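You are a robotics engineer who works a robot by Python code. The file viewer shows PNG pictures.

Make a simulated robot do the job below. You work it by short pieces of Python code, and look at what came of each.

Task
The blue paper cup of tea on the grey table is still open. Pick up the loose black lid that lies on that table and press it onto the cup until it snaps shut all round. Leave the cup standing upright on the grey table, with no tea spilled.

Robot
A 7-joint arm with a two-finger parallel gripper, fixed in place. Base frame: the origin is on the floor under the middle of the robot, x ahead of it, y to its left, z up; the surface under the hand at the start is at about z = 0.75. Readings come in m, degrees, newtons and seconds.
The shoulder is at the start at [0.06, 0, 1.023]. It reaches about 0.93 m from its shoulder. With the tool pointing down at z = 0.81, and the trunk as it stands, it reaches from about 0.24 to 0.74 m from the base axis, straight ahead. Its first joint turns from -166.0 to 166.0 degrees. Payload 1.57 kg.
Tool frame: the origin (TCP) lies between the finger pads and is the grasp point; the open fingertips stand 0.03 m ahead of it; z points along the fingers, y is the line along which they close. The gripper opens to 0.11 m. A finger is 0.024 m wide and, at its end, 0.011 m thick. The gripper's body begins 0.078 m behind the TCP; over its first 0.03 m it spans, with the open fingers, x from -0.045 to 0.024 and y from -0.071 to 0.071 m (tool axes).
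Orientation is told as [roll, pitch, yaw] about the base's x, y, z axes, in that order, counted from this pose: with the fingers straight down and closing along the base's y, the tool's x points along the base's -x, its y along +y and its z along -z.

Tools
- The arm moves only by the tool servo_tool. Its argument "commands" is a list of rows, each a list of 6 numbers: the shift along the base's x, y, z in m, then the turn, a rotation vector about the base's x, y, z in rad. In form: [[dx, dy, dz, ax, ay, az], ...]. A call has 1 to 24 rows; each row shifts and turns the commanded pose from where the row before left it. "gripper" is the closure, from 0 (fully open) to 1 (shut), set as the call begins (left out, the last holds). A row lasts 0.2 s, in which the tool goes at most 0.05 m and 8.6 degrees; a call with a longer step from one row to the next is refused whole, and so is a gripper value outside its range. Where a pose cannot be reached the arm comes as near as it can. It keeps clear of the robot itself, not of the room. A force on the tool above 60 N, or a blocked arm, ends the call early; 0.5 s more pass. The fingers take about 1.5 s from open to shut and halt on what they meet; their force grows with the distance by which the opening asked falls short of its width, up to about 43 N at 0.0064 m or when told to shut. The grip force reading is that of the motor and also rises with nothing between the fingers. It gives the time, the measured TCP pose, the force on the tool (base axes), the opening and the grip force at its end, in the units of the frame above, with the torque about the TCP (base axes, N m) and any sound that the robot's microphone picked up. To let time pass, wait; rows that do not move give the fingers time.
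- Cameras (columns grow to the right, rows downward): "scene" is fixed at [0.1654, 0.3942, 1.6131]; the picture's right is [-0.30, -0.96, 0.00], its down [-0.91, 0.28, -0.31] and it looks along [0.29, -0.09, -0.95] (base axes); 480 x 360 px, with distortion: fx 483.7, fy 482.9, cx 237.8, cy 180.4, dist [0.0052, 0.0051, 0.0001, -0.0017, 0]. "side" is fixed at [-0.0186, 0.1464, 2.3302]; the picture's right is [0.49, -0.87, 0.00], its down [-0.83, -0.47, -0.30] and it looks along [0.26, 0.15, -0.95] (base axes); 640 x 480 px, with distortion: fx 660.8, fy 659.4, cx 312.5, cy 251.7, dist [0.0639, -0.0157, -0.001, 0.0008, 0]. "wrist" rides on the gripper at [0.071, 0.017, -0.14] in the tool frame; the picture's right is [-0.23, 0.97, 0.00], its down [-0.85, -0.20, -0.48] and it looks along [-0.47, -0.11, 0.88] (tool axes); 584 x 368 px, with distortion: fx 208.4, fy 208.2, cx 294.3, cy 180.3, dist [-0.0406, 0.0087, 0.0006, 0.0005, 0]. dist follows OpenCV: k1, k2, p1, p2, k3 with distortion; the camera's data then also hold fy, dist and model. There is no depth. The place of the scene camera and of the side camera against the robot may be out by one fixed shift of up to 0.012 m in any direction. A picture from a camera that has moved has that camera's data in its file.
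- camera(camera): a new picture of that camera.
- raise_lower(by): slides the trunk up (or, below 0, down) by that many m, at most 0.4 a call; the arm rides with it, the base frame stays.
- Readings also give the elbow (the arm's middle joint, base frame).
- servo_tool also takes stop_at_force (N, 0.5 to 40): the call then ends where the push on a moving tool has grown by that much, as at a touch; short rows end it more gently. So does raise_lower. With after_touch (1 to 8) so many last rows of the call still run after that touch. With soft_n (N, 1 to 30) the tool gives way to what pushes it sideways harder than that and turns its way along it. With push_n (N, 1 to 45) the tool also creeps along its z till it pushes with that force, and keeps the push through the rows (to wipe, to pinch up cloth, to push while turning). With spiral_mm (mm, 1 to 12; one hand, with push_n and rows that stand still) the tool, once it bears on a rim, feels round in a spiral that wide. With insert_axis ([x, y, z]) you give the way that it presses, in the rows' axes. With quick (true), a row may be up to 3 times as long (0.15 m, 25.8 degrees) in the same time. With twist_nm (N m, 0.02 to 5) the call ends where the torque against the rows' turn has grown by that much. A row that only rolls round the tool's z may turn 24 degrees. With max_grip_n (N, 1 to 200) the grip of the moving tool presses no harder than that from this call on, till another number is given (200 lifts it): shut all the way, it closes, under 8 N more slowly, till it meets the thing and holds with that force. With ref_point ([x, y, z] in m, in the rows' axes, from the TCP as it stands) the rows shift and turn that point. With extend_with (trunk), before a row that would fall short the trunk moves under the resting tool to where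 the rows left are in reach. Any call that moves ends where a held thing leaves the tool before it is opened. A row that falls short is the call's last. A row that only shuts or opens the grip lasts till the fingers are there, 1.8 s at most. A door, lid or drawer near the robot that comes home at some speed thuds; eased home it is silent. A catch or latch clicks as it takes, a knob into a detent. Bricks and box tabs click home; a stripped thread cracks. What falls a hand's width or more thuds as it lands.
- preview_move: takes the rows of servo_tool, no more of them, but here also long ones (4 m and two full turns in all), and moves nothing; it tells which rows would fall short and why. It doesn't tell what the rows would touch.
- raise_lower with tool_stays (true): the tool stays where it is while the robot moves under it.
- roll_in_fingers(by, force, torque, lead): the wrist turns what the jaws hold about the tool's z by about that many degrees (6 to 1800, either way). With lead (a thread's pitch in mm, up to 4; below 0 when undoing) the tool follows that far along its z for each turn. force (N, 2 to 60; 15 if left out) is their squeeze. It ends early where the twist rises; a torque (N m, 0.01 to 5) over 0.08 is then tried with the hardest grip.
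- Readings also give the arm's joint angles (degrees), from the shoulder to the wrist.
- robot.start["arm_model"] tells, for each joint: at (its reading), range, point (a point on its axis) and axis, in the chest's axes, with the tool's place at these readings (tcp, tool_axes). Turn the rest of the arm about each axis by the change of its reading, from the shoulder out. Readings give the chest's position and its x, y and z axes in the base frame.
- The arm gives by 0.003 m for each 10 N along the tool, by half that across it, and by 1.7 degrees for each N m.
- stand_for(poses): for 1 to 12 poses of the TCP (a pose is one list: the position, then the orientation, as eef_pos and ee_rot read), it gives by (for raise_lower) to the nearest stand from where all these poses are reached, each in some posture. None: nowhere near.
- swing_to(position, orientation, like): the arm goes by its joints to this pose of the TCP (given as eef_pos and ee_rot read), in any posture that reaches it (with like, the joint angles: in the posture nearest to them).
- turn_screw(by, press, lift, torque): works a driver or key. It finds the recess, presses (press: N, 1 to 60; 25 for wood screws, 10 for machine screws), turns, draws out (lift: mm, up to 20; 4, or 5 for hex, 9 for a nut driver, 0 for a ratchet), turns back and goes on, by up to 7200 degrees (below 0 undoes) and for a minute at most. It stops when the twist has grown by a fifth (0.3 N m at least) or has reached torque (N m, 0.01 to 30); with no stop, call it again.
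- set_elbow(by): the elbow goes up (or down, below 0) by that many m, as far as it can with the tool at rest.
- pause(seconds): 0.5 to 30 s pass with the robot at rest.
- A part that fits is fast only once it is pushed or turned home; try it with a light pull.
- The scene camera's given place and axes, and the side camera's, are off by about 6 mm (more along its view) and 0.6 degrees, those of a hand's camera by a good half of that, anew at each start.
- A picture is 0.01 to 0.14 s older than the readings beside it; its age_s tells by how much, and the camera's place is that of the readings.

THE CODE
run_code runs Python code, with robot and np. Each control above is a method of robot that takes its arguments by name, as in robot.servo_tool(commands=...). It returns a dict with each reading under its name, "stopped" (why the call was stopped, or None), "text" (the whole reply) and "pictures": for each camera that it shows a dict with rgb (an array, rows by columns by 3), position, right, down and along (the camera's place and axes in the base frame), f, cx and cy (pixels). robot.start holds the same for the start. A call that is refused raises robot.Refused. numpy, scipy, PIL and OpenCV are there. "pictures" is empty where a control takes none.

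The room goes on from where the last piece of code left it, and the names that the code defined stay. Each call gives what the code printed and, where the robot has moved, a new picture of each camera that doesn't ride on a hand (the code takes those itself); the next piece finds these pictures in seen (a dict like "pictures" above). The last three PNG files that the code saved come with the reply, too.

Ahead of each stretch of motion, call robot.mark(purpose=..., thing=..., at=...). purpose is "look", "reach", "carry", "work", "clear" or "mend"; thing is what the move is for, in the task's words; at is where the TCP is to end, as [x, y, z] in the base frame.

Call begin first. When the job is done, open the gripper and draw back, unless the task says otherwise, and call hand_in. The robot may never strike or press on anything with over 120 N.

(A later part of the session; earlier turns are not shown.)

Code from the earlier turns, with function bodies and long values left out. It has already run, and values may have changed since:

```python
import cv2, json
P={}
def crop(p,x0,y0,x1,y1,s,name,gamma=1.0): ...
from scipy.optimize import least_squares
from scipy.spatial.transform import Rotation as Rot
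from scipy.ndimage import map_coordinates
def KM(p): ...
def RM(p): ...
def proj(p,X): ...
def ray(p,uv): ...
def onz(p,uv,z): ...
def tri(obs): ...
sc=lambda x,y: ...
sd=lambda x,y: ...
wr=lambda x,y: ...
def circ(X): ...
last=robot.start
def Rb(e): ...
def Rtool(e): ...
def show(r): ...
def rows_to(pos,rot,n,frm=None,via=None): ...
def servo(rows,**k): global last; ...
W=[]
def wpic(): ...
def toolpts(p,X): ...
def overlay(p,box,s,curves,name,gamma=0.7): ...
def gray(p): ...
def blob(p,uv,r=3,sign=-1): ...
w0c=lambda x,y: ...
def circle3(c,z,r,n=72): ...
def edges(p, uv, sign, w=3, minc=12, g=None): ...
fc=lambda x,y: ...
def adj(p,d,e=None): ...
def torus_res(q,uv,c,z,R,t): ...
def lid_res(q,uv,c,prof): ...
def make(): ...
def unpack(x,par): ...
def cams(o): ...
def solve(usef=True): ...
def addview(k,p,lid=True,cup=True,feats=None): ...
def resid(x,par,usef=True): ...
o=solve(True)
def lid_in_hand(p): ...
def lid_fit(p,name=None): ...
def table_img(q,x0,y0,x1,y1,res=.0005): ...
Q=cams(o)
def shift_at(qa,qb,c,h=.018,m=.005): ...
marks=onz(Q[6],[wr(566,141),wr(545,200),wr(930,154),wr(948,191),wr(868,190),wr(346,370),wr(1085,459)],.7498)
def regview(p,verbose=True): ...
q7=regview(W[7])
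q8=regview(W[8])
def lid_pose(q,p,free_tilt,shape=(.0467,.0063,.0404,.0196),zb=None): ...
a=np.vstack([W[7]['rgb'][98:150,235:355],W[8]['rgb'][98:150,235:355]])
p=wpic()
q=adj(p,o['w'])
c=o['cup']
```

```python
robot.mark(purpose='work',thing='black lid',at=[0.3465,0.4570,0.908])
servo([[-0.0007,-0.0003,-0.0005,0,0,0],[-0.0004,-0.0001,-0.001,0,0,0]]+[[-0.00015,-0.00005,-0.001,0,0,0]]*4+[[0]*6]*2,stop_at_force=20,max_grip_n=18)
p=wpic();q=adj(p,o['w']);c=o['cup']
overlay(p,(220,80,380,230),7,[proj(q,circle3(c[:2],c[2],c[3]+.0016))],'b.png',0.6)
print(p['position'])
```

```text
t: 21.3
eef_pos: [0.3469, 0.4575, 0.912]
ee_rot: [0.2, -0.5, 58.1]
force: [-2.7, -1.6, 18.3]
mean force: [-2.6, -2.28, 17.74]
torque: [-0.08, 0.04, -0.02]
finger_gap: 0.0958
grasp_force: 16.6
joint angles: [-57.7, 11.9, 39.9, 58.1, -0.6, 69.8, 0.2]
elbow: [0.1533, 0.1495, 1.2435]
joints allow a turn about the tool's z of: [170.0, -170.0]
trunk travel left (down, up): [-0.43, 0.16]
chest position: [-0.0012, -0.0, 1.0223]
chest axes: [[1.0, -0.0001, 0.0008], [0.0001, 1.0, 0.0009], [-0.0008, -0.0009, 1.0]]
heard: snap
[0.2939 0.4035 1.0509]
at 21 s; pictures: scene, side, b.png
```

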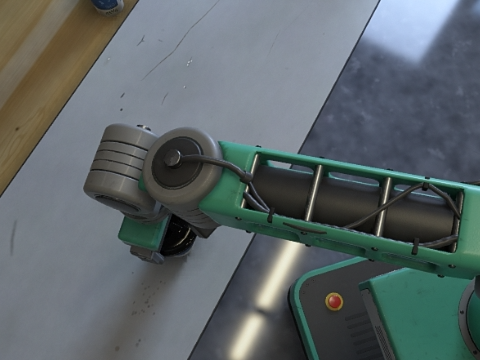

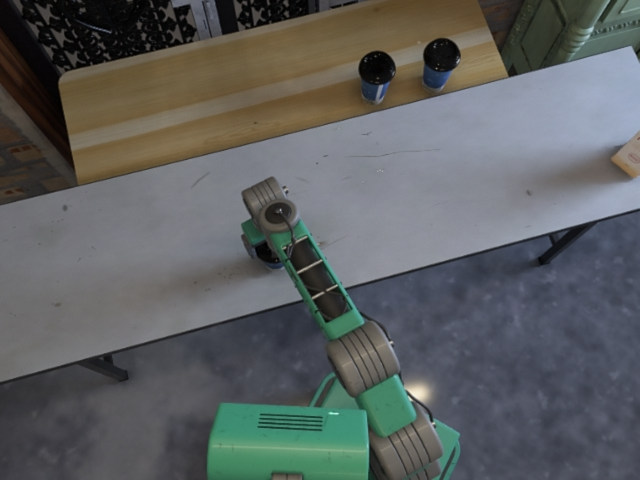

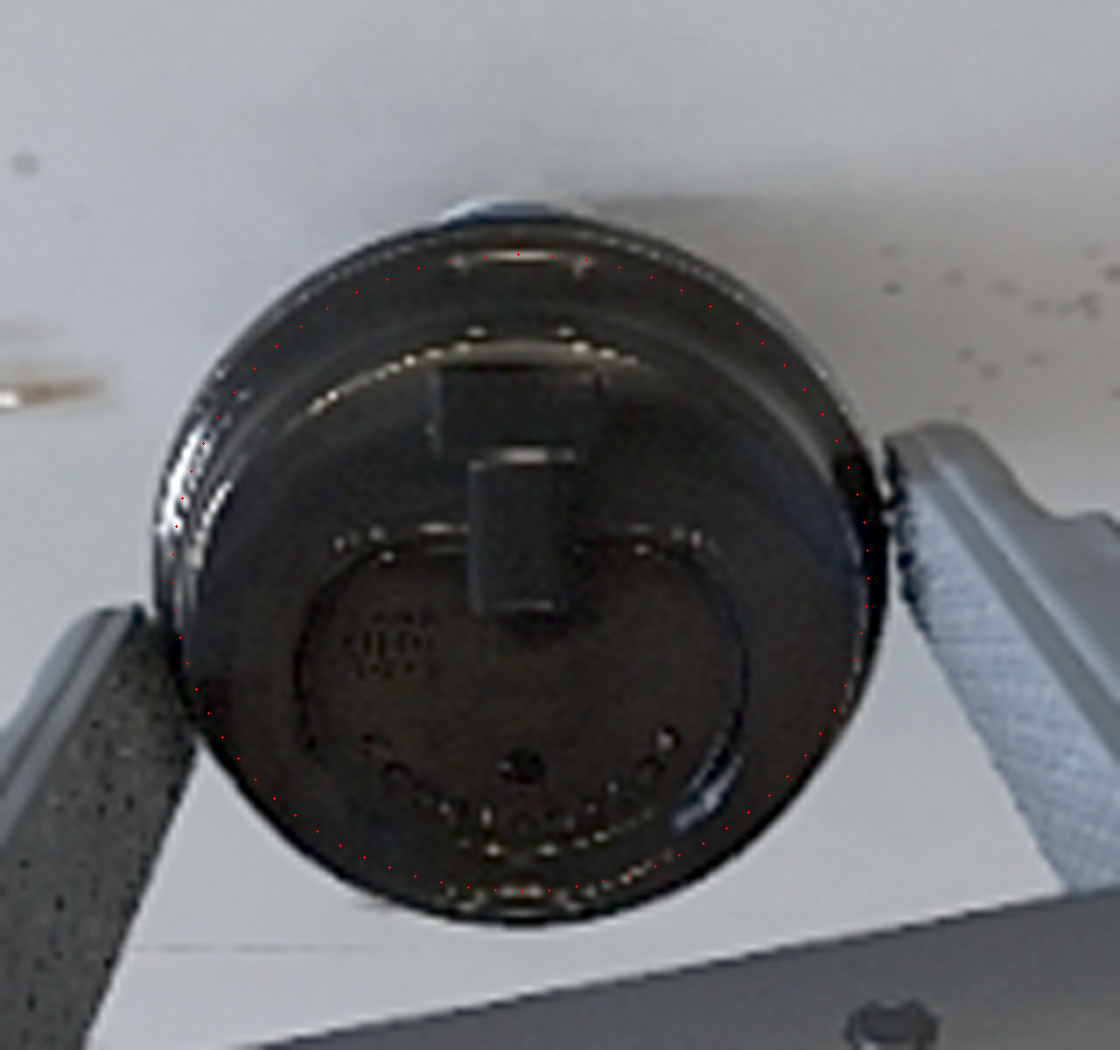

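```python
for i in range(7,len(W)):
    q=regview(W[i],False);print(i,np.round(q['position'],4),W[i]['position'],lid_pose(q,W[i],1,zb=q['position'][2]-.1753))
def flow(a,b,box):
    x0,y0,x1,y1=box
    A=np.minimum(gray(a),130)[y0:y1,x0:x1].astype(np.float32);B=np.minimum(gray(b),130)[y0:y1,x0:x1].astype(np.float32)
    return cv2.findTransformECC(A,B,np.eye(2,3,dtype=np.float32),cv2.MOTION_TRANSLATION,(3,100,1e-6),None,1)[1][:,2]
for i in range(6,len(W)): print(i,'far edge',np.round(flow(W[7],W[i],(270,200,318,215)),2))
crop(seen['scene'],110,190,220,280,9,'a.png',0.6)
crop(seen['side'],230,210,310,285,12,'b.png',0.6)
```

```text
7 [0.2917 0.4038 1.0707] [0.295  0.4066 1.0649] (array([0.3459, 0.4574]), np.float64(-2.4490743326567213), np.float64(0.18402631517349458))
8 [0.2921 0.403  1.0616] [0.2954 0.4053 1.0553] (array([0.3461, 0.4566]), np.float64(-0.7021181364664584), np.float64(0.18264134944667848))
9 [0.2926 0.4027 1.0579] [0.2963 0.4066 1.0514] (array([0.3466, 0.4566]), np.float64(-2.2285922154204574), np.float64(0.2643374178646909))
10 [0.293  0.4022 1.0576] [0.2959 0.405  1.0513] (array([0.347 , 0.4565]), np.float64(-3.280488682449222), np.float64(0.3284231612226167))
11 [0.2913 0.4015 1.0563] [0.2939 0.4035 1.0509] (array([0.3459, 0.456 ]), np.float64(-4.009885321152272), np.float64(0.17055285596092828))
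6 far edge [-0.02 -0.01]
7 far edge [ 0. -0.]
8 far edge [-0.32 -0.6 ]
9 far edge [-0.17 -0.19]
10 far edge [-0.1 -0.2]
11 far edge [-0.16 -0.16]
at 21 s; pictures: a.png, b.png
```

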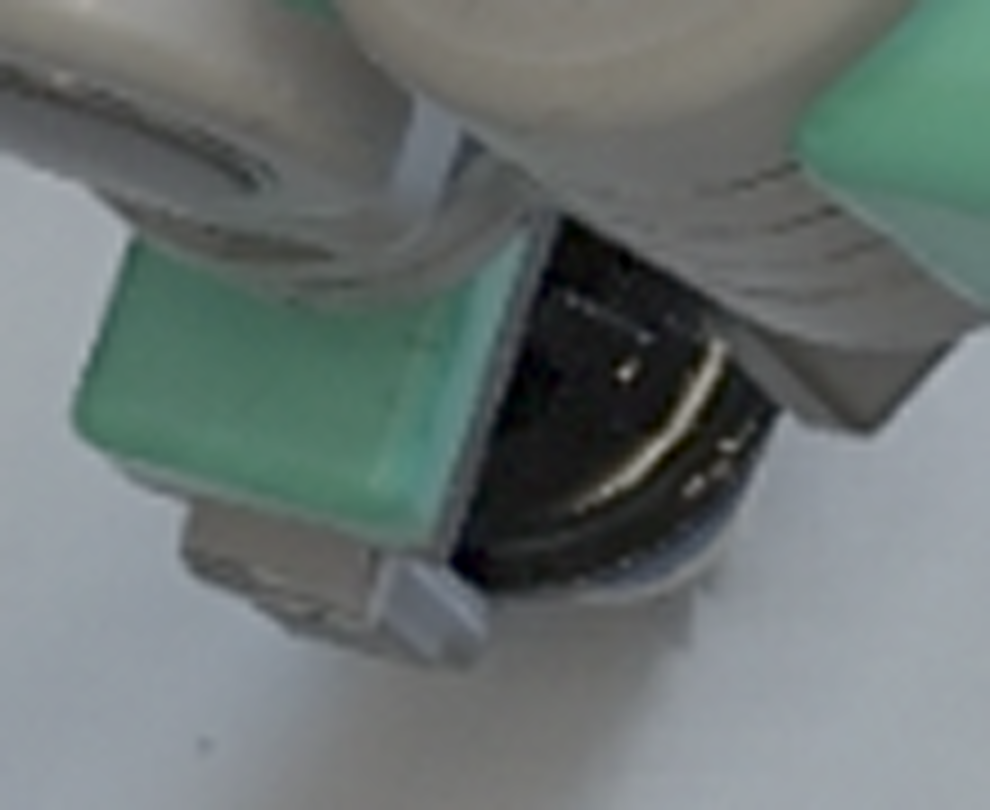

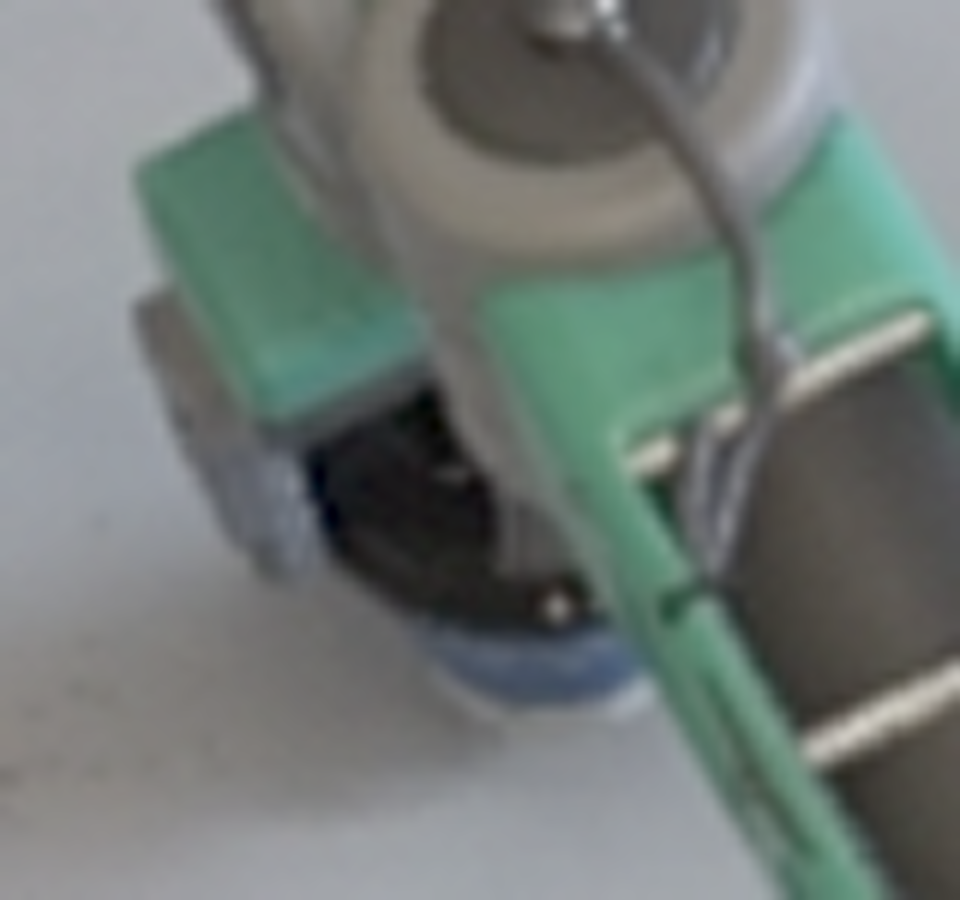

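```python
robot.mark(purpose='work',thing='black lid',at=[0.3467,0.4572,0.9105])
servo([[-0.00025,-0.00025,-0.0013,0,0,0]]*3+[[0]*6]*3,stop_at_force=12)
p=wpic();q=regview(p,False);print(np.round(q['position'],4),flow(W[7],p,(270,200,318,215)))
overlay(p,(220,80,380,230),7,[proj(q,circle3(c[:2],c[2],c[3]+.0016))],'b.png',0.6)
```

```text
t: 22.7
eef_pos: [0.3472, 0.457, 0.9082]
ee_rot: [0.3, -0.6, 57.9]
force: [-1.9, 0.5, 23.1]
mean force: [-1.52, -0.36, 23.47]
torque: [0.01, 0.12, -0.13]
finger_gap: 0.0959
grasp_force: 17.7
joint angles: [-57.6, 11.7, 40.1, 58.4, -0.9, 69.2, 0.6]
elbow: [0.1548, 0.1486, 1.245]
joints allow a turn about the tool's z of: [170.0, -170.0]
trunk travel left (down, up): [-0.43, 0.16]
chest position: [-0.0013, -0.0, 1.0223]
chest axes: [[1.0, 0.0002, 0.001], [-0.0002, 1.0, 0.0009], [-0.001, -0.0009, 1.0]]
[0.2913 0.4013 1.0543] [-0.24261257  0.8225214 ]
at 23 s; pictures: scene, side, b.png
```

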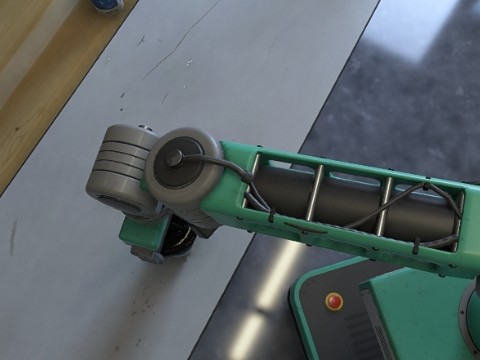

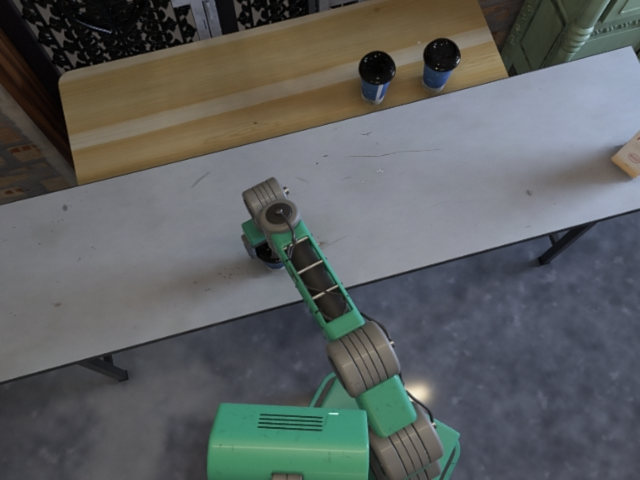

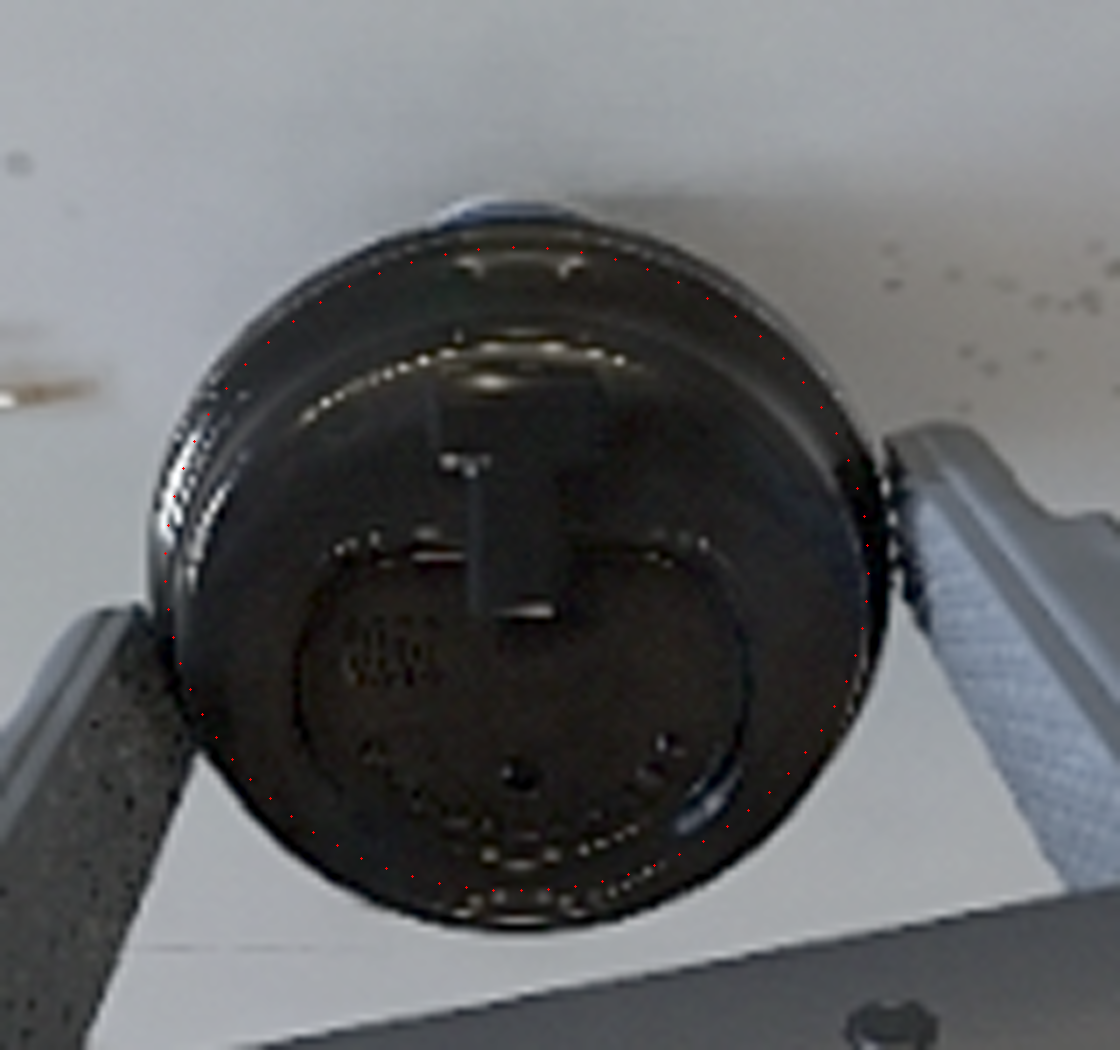

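```python
robot.mark(purpose='work',thing='black lid',at=[0.3467,0.4575,0.9105])
up=np.array([0.0024,0.0013,0.0135,0,0,0])
servo([(up*f).tolist() for f in (.2,.3,.3,.2)]+[[0,0,0.0007,0,0,0]]*2+[[0]*6]*4)
p=wpic();q=regview(p,False);print(np.round(q['position'],4),flow(W[7],p,(270,200,318,215)))
overlay(p,(220,80,380,230),7,[proj(q,circle3(c[:2],c[2],c[3]+.0016))],'b.png',0.6)
```

```text
t: 24.8
eef_pos: [0.3487, 0.4585, 0.9092]
ee_rot: [0.2, 0.0, 58.0]
force: [-0.5, -1.6, -2.2]
mean force: [-0.5, -0.42, -2.23]
torque: [-0.03, 0.04, -0.01]
finger_gap: 0.0958
grasp_force: 15.7
joint angles: [-57.6, 12.6, 39.5, 57.6, -0.7, 70.3, 0.1]
elbow: [0.1585, 0.1506, 1.2445]
joints allow a turn about the tool's z of: [170.0, -170.0]
trunk travel left (down, up): [-0.43, 0.16]
chest position: [0.0001, 0.0015, 1.0241]
chest axes: [[1.0, -0.0001, -0.0001], [0.0001, 1.0, -0.0003], [0.0001, 0.0003, 1.0]]
[0.2941 0.4035 1.0553] [-0.32008895  1.0275304 ]
at 25 s; pictures: scene, side, b.png
```

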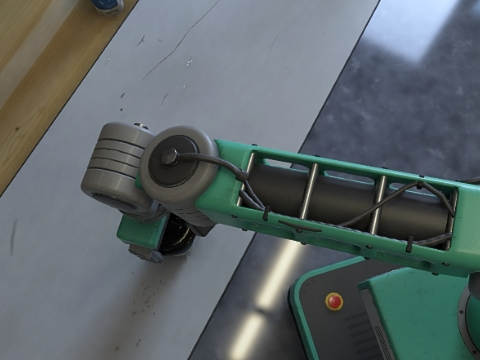

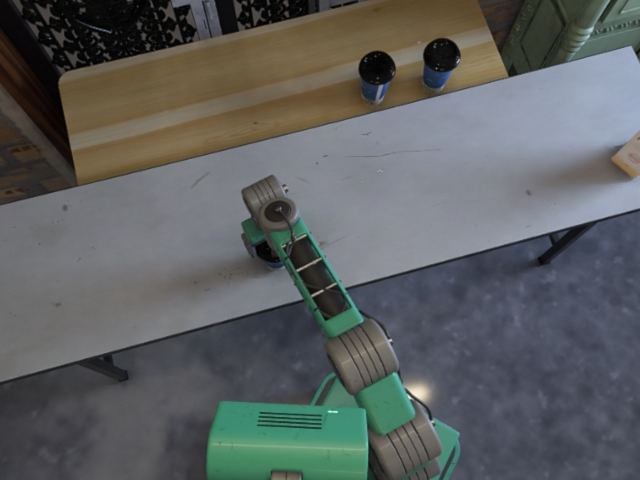

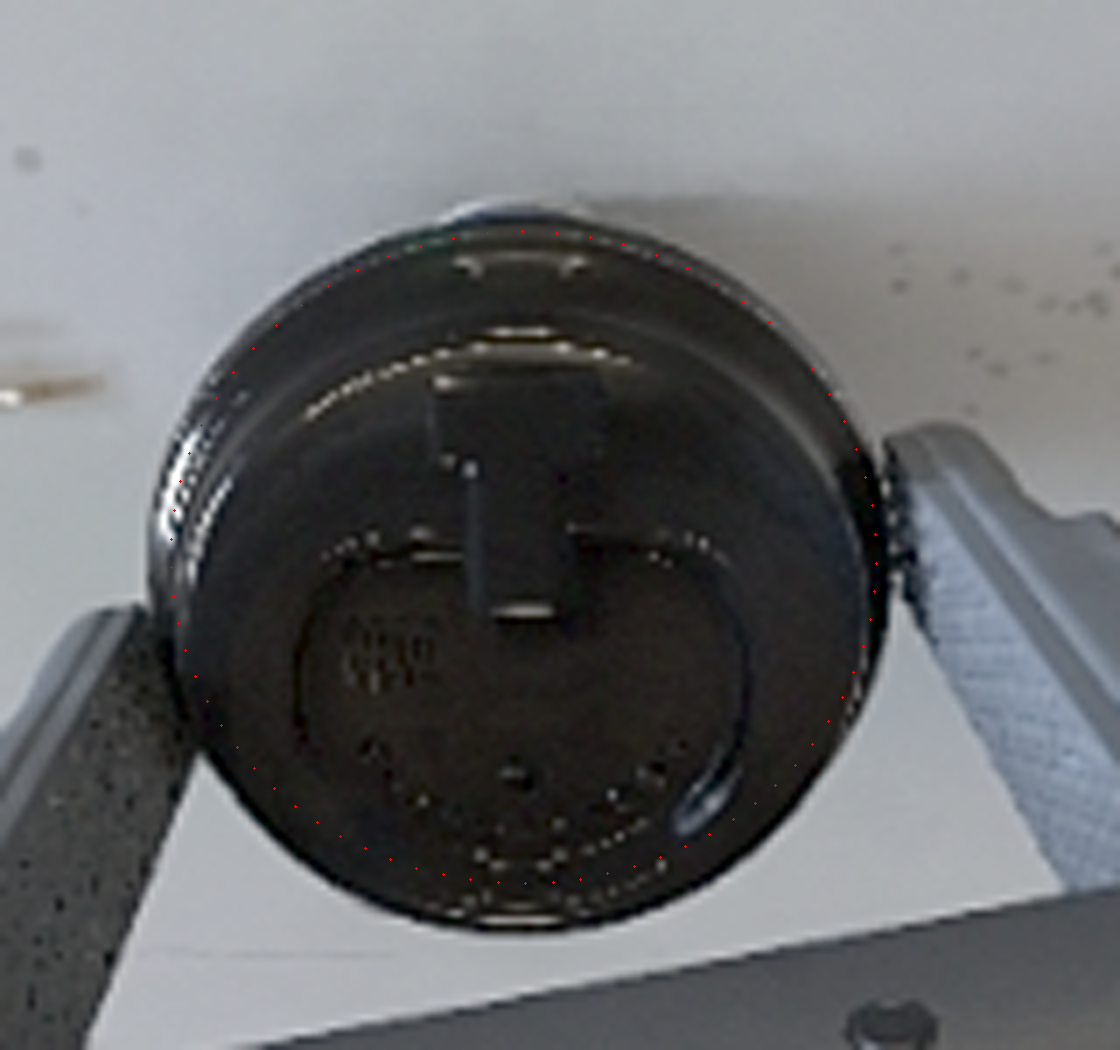

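```python
robot.mark(purpose='clear',thing='black lid',at=[0.3475,0.4580,0.909])
servo([[-0.0004,0,-0.0018,0,0,0],[0]*6])
servo([[0]*6],gripper=0.0)
```

```text
t: 25.3
eef_pos: [0.3485, 0.458, 0.9091]
ee_rot: [0.1, -0.3, 58.1]
force: [0.8, 0.8, -2.3]
torque: [0.03, 0.02, 0.03]
finger_gap: 0.0958
grasp_force: 15.8
joint angles: [-57.6, 12.3, 39.7, 58.0, -0.7, 69.9, 0.1]
elbow: [0.156, 0.1474, 1.2429]
joints allow a turn about the tool's z of: [170.0, -170.0]
trunk travel left (down, up): [-0.43, 0.16]
chest position: [0.0, 0.0013, 1.0242]
chest axes: [[1.0, 0.0, 0.0], [0.0, 1.0, -0.0001], [0.0, 0.0001, 1.0]]
t: 26.1
eef_pos: [0.3486, 0.4582, 0.9092]
ee_rot: [0.2, -0.3, 58.1]
force: [0.4, 0.1, -0.6]
mean force: [0.0, -0.23, -0.69]
torque: [0.01, 0.01, 0.01]
finger_gap: 0.1099
grasp_force: 0.0
joint angles: [-57.5, 12.3, 39.7, 57.9, -0.8, 69.9, 0.1]
elbow: [0.156, 0.1474, 1.2429]
joints allow a turn about the tool's z of: [170.0, -170.0]
trunk travel left (down, up): [-0.43, 0.16]
chest position: [0.0, 0.0014, 1.0242]
chest axes: [[1.0, 0.0, 0.0], [0.0, 1.0, -0.0002], [0.0, 0.0002, 1.0]]
at 26 s; pictures: scene, side
```

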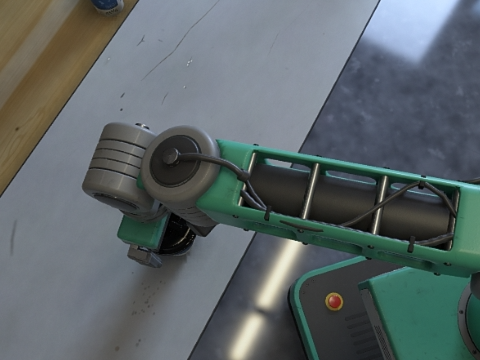

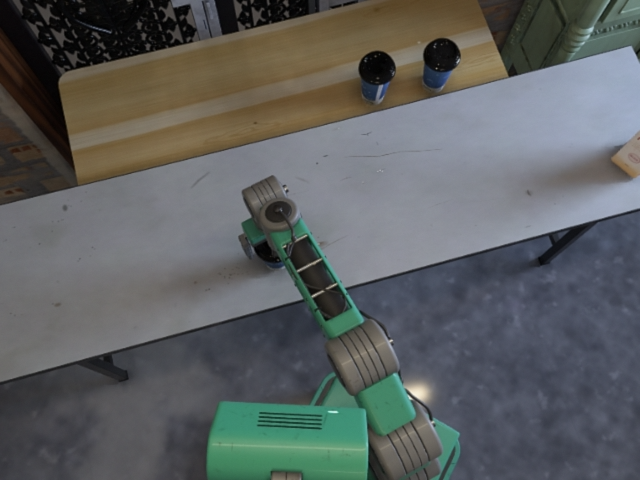

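```python
robot.mark(purpose='clear',thing='blue paper cup',at=[0.46,0.36,0.99])
p0=np.array(last['eef_pos'])
rows=[[0,0,.008,0,0,0],[0,0,.015,0,0,0],[0,0,.017,0,0,0]]+rows_to([0.46,0.36,0.99],None,7,frm={'eef_pos':p0+[0,0,.04]},via=p0+[0,0,.09])
servo(rows)
p=wpic();q=adj(p,o['w']);c=o['cup'];crop(p,0,0,584,368,2,'a.png',.8)
uv=proj(q,np.r_[c[:2],.87])[0].astype(int);box=(max(uv[0]-80,0),max(uv[1]-65,0),uv[0]+80,uv[1]+70)
crop(p,*box,7,'c.png',.6)
overlay(p,box,7,[proj(q,circle3(c[:2],.881,.0467)),proj(q,circle3(c[:2],.9006,.0404))],'b.png',0.6)
```

```text
t: 28.6
eef_pos: [0.4595, 0.3597, 0.9902]
ee_rot: [0.3, -0.2, 58.1]
force: [0.0, 0.4, 0.3]
torque: [0.03, -0.01, 0.04]
finger_gap: 0.1099
grasp_force: 0.0
joint angles: [-41.4, 11.3, 33.6, 55.4, -2.5, 79.7, -14.2]
elbow: [0.1867, 0.113, 1.2634]
joints allow a turn about the tool's z of: [180.0, -150.0]
trunk travel left (down, up): [-0.43, 0.16]
chest position: [-0.0001, 0.0014, 1.0242]
chest axes: [[1.0, 0.0, 0.0001], [0.0, 1.0, -0.0002], [-0.0001, 0.0002, 1.0]]
at 29 s; pictures: scene, side, a.png, c.png, b.png
```

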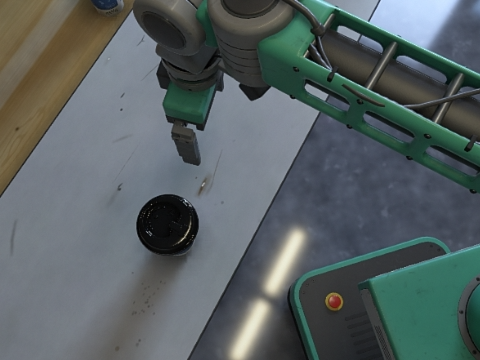

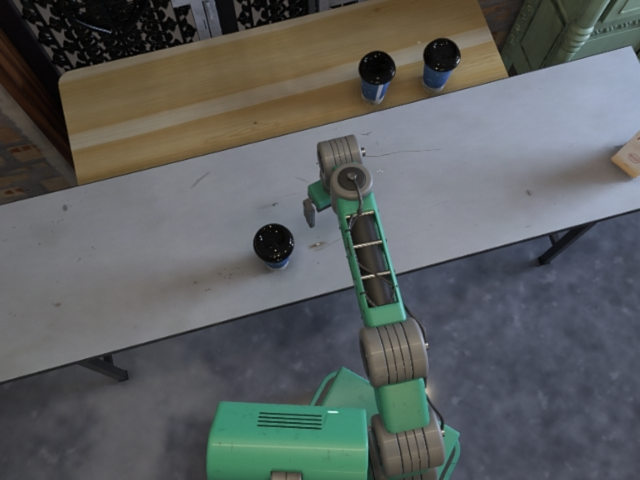

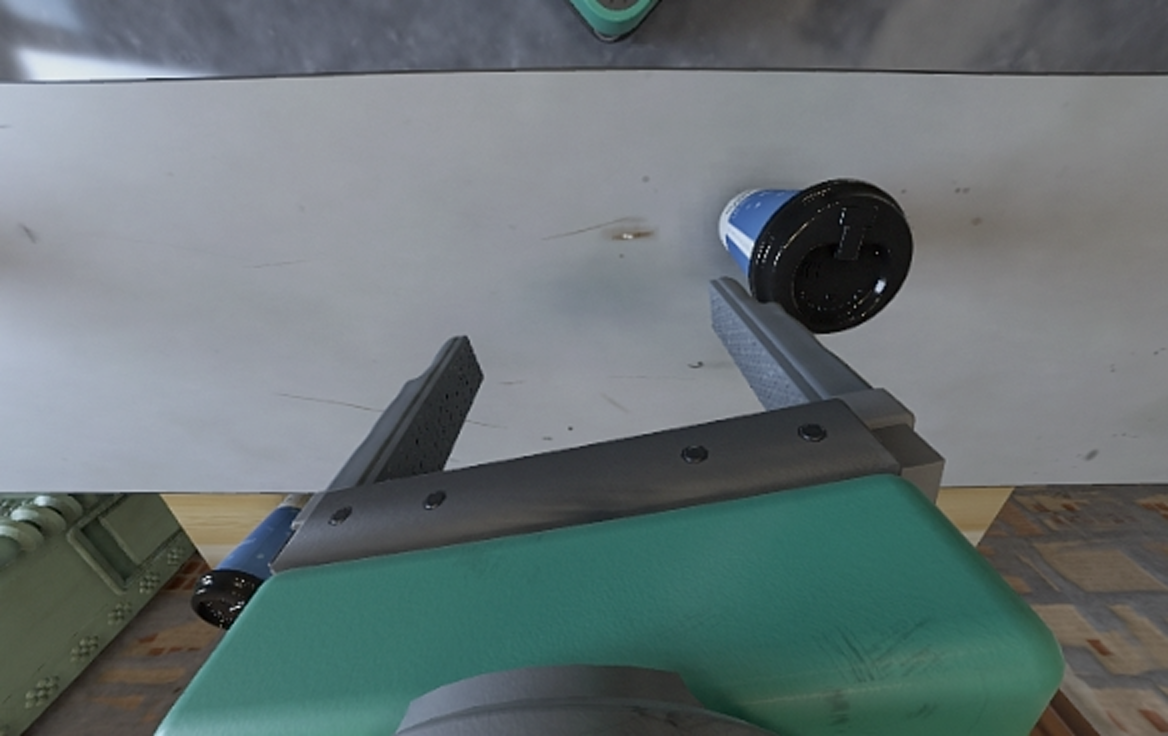

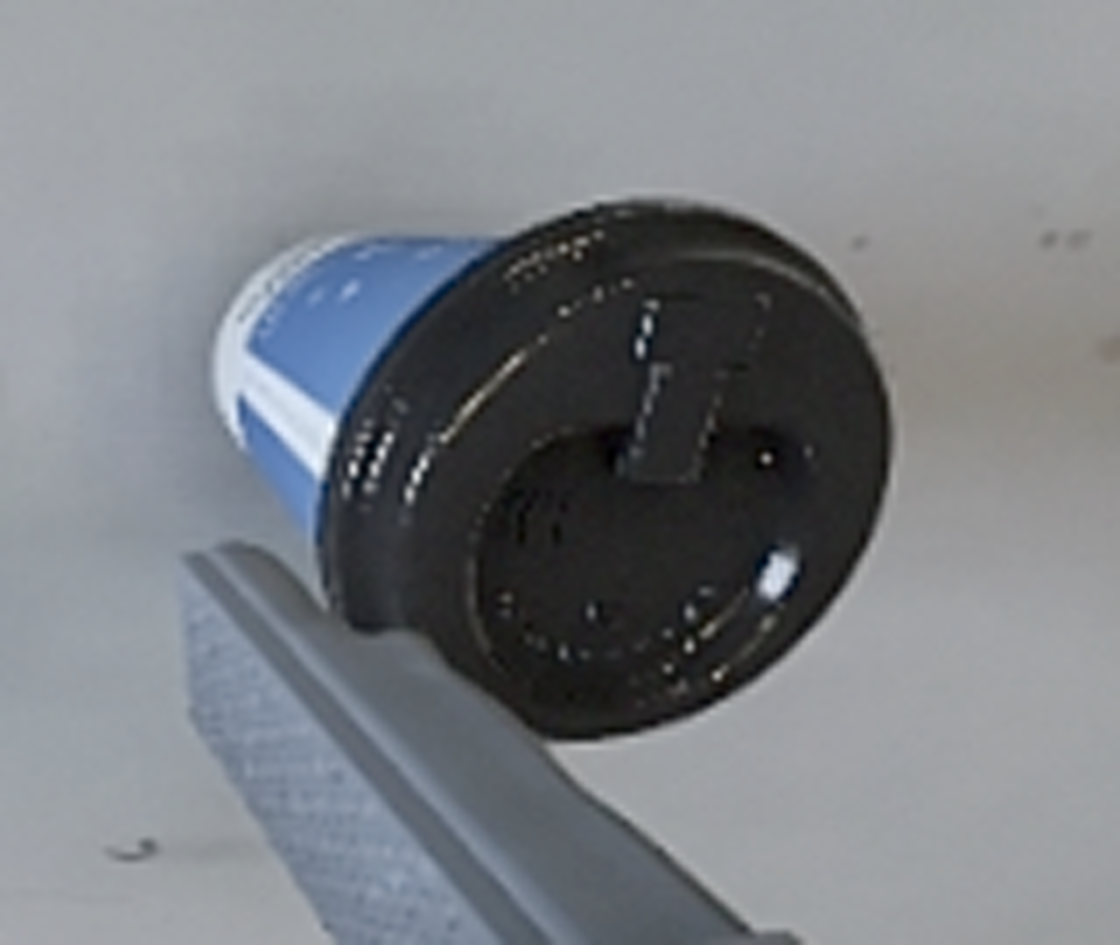

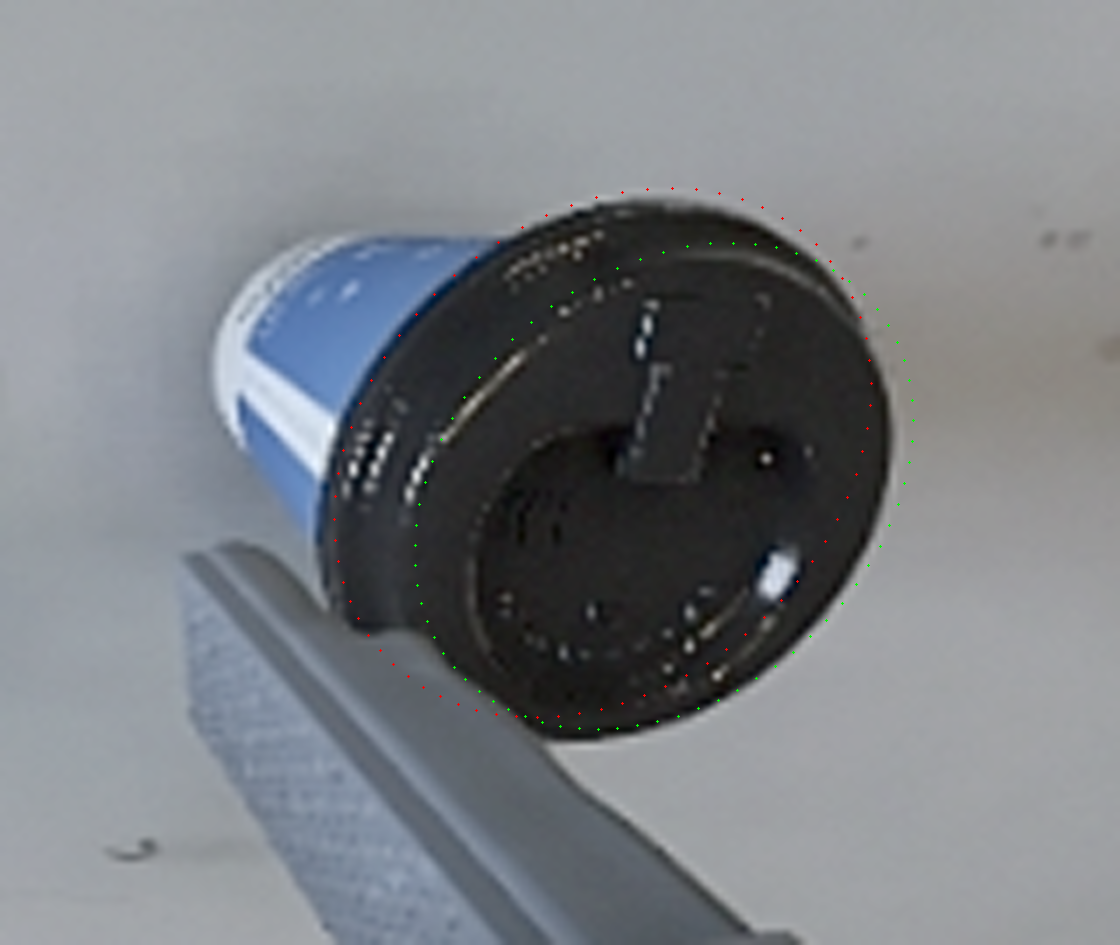

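```python
qs=[regview(W[-1],False),adj(dict(seen['scene']),o['sc']),adj(dict(seen['side']),o['sd'])]
shape=(.0467,.0063,.0404,.0196)
def hull(q,C):
    uv=np.vstack([proj(q,circle3(C[:2],C[2]+h,r,90)) for h,r in[(0,shape[0]),(shape[1],shape[0]),(shape[3],shape[2])]])
    return cv2.convexHull(uv.astype(np.float32))[:,0].astype(float)
C0=np.array([.349,.4565,.881])
Es=[edges(q,hull(q,C0),1,w=3,minc=25,g=np.minimum(gray(q),130)) for q in qs]
e=Es[0];Es[0]=e[~((e[:,0]<408)&(e[:,1]>143))]
def f(x):
    R=Rot.from_rotvec([x[3],x[4],0]).as_matrix();out=[]
    for q,e in zip(qs,Es):
        qq=dict(q);qq['position']=(q['position']-x[:3])@R;qq['right'],qq['down'],qq['along']=RM(q)@R
        out.append(lid_res(qq,e,[0,0],[(0,shape[0]),(shape[1],shape[0]),(shape[3],shape[2])]))
    return np.concatenate(out)
s=least_squares(f,np.r_[C0,0,0],loss='soft_l1',f_scale=.4,x_scale=1e-3)
print(np.round(s.x[:3],4),np.degrees(s.x[3:]),np.median(abs(s.fun)))
crop({'rgb':np.hstack([P['scene']['rgb'][170:320,110:230],seen['scene']['rgb'][170:320,110:230]])},0,0,240,150,5,'a.png',.7)
crop({'rgb':np.hstack([P['side']['rgb'][205:290,235:315],seen['side']['rgb'][205:290,235:315]])},0,0,160,85,8,'b.png',.7)
```

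```text
[0.3478 0.4565 0.8798] [ 2.22915539 -0.52540016] 0.20549443010616403
at 29 s; pictures: a.png, b.png
```

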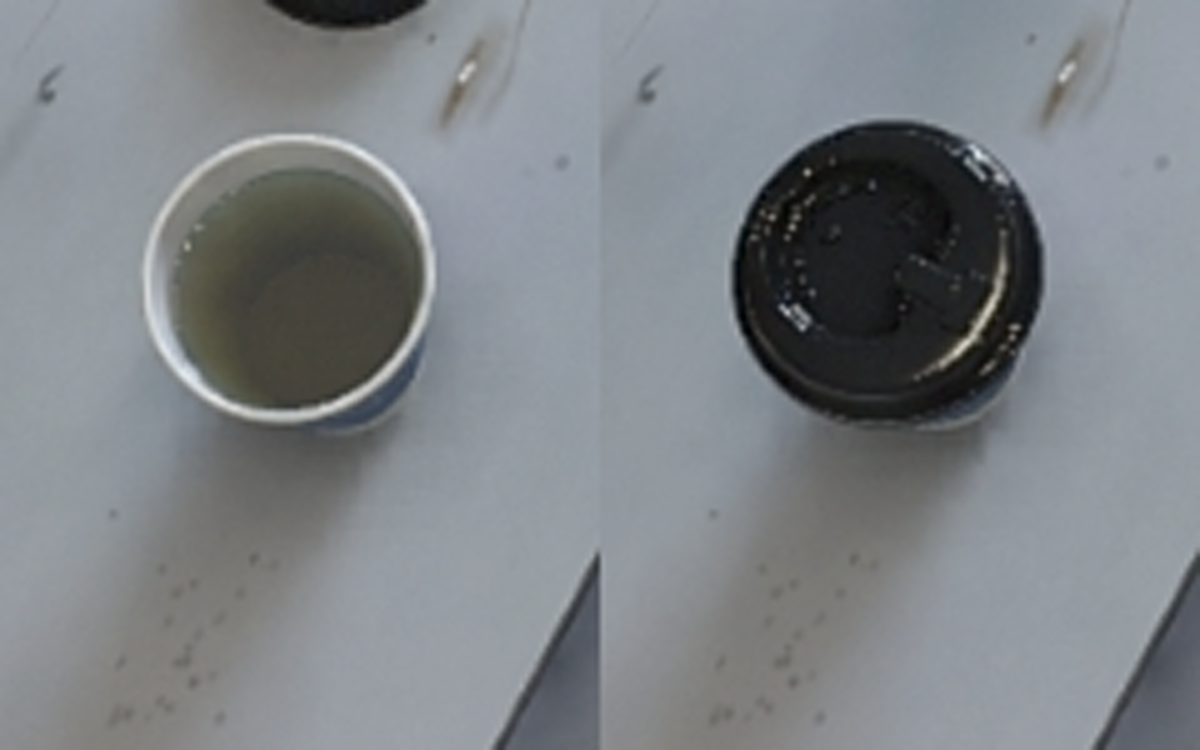

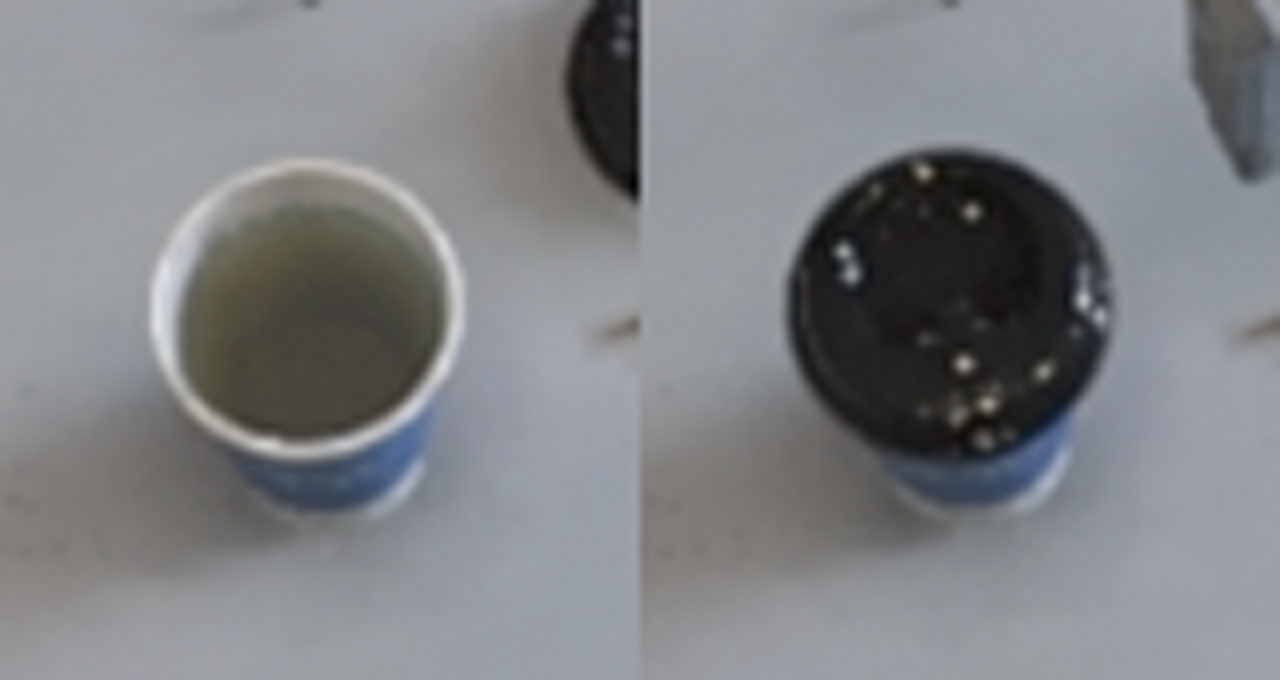

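```python
qf,Ef=qs,Es
for ks in ([0,'sc','sd'],[1,'sc','sd'],[2,'sc','sd']):
    qs=[Q[k] for k in ks];C1=np.array([.5086,.4101,.7498])
    Es=[edges(q,hull(q,C1),1,w=3,minc=25,g=np.minimum(gray(q),130)) for q in qs]
    s=least_squares(f,np.r_[C1,0,0],loss='soft_l1',f_scale=.4,x_scale=1e-3);print(ks,np.round(s.x[:3],4),np.degrees(s.x[3:]))
qs,Es=qf,Ef
for shape in [(.0467,.0063,.0404,.0196),(.0467,.0063,.0395,.0215),(.0467,.0063,.0412,.018),(.0467,.005,.0398,.0196)]:
    s=least_squares(f,np.r_[C0,0,0],loss='soft_l1',f_scale=.4,x_scale=1e-3);print(shape,np.round(s.x[:3],4),np.degrees(s.x[3:]),s.cost)
```

```text
[0, 'sc', 'sd'] [0.5084 0.4101 0.7504] [ 0.19764713 -1.15381272]
[1, 'sc', 'sd'] [0.5086 0.4101 0.7499] [ 0.21931698 -1.48650346]
[2, 'sc', 'sd'] [0.5085 0.4101 0.7501] [ 0.18157465 -1.41473413]
(0.0467, 0.0063, 0.0404, 0.0196) [0.3478 0.4565 0.8798] [ 2.22915539 -0.52540016] 13.951562873957812
(0.0467, 0.0063, 0.0395, 0.0215) [0.3479 0.4565 0.8794] [ 1.49334931 -0.61467928] 14.189797505535974
(0.0467, 0.0063, 0.0412, 0.018) [0.3478 0.4566 0.88  ] [ 2.94478589 -0.73112438] 14.007469256462016
(0.0467, 0.005, 0.0398, 0.0196) [0.3478 0.4564 0.8806] [ 3.09506246 -0.76432794] 14.715969211816704
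at 29 s; pictures: none, as the robot has not moved
```

Request:
hand_in()

```text
Handed in.
```

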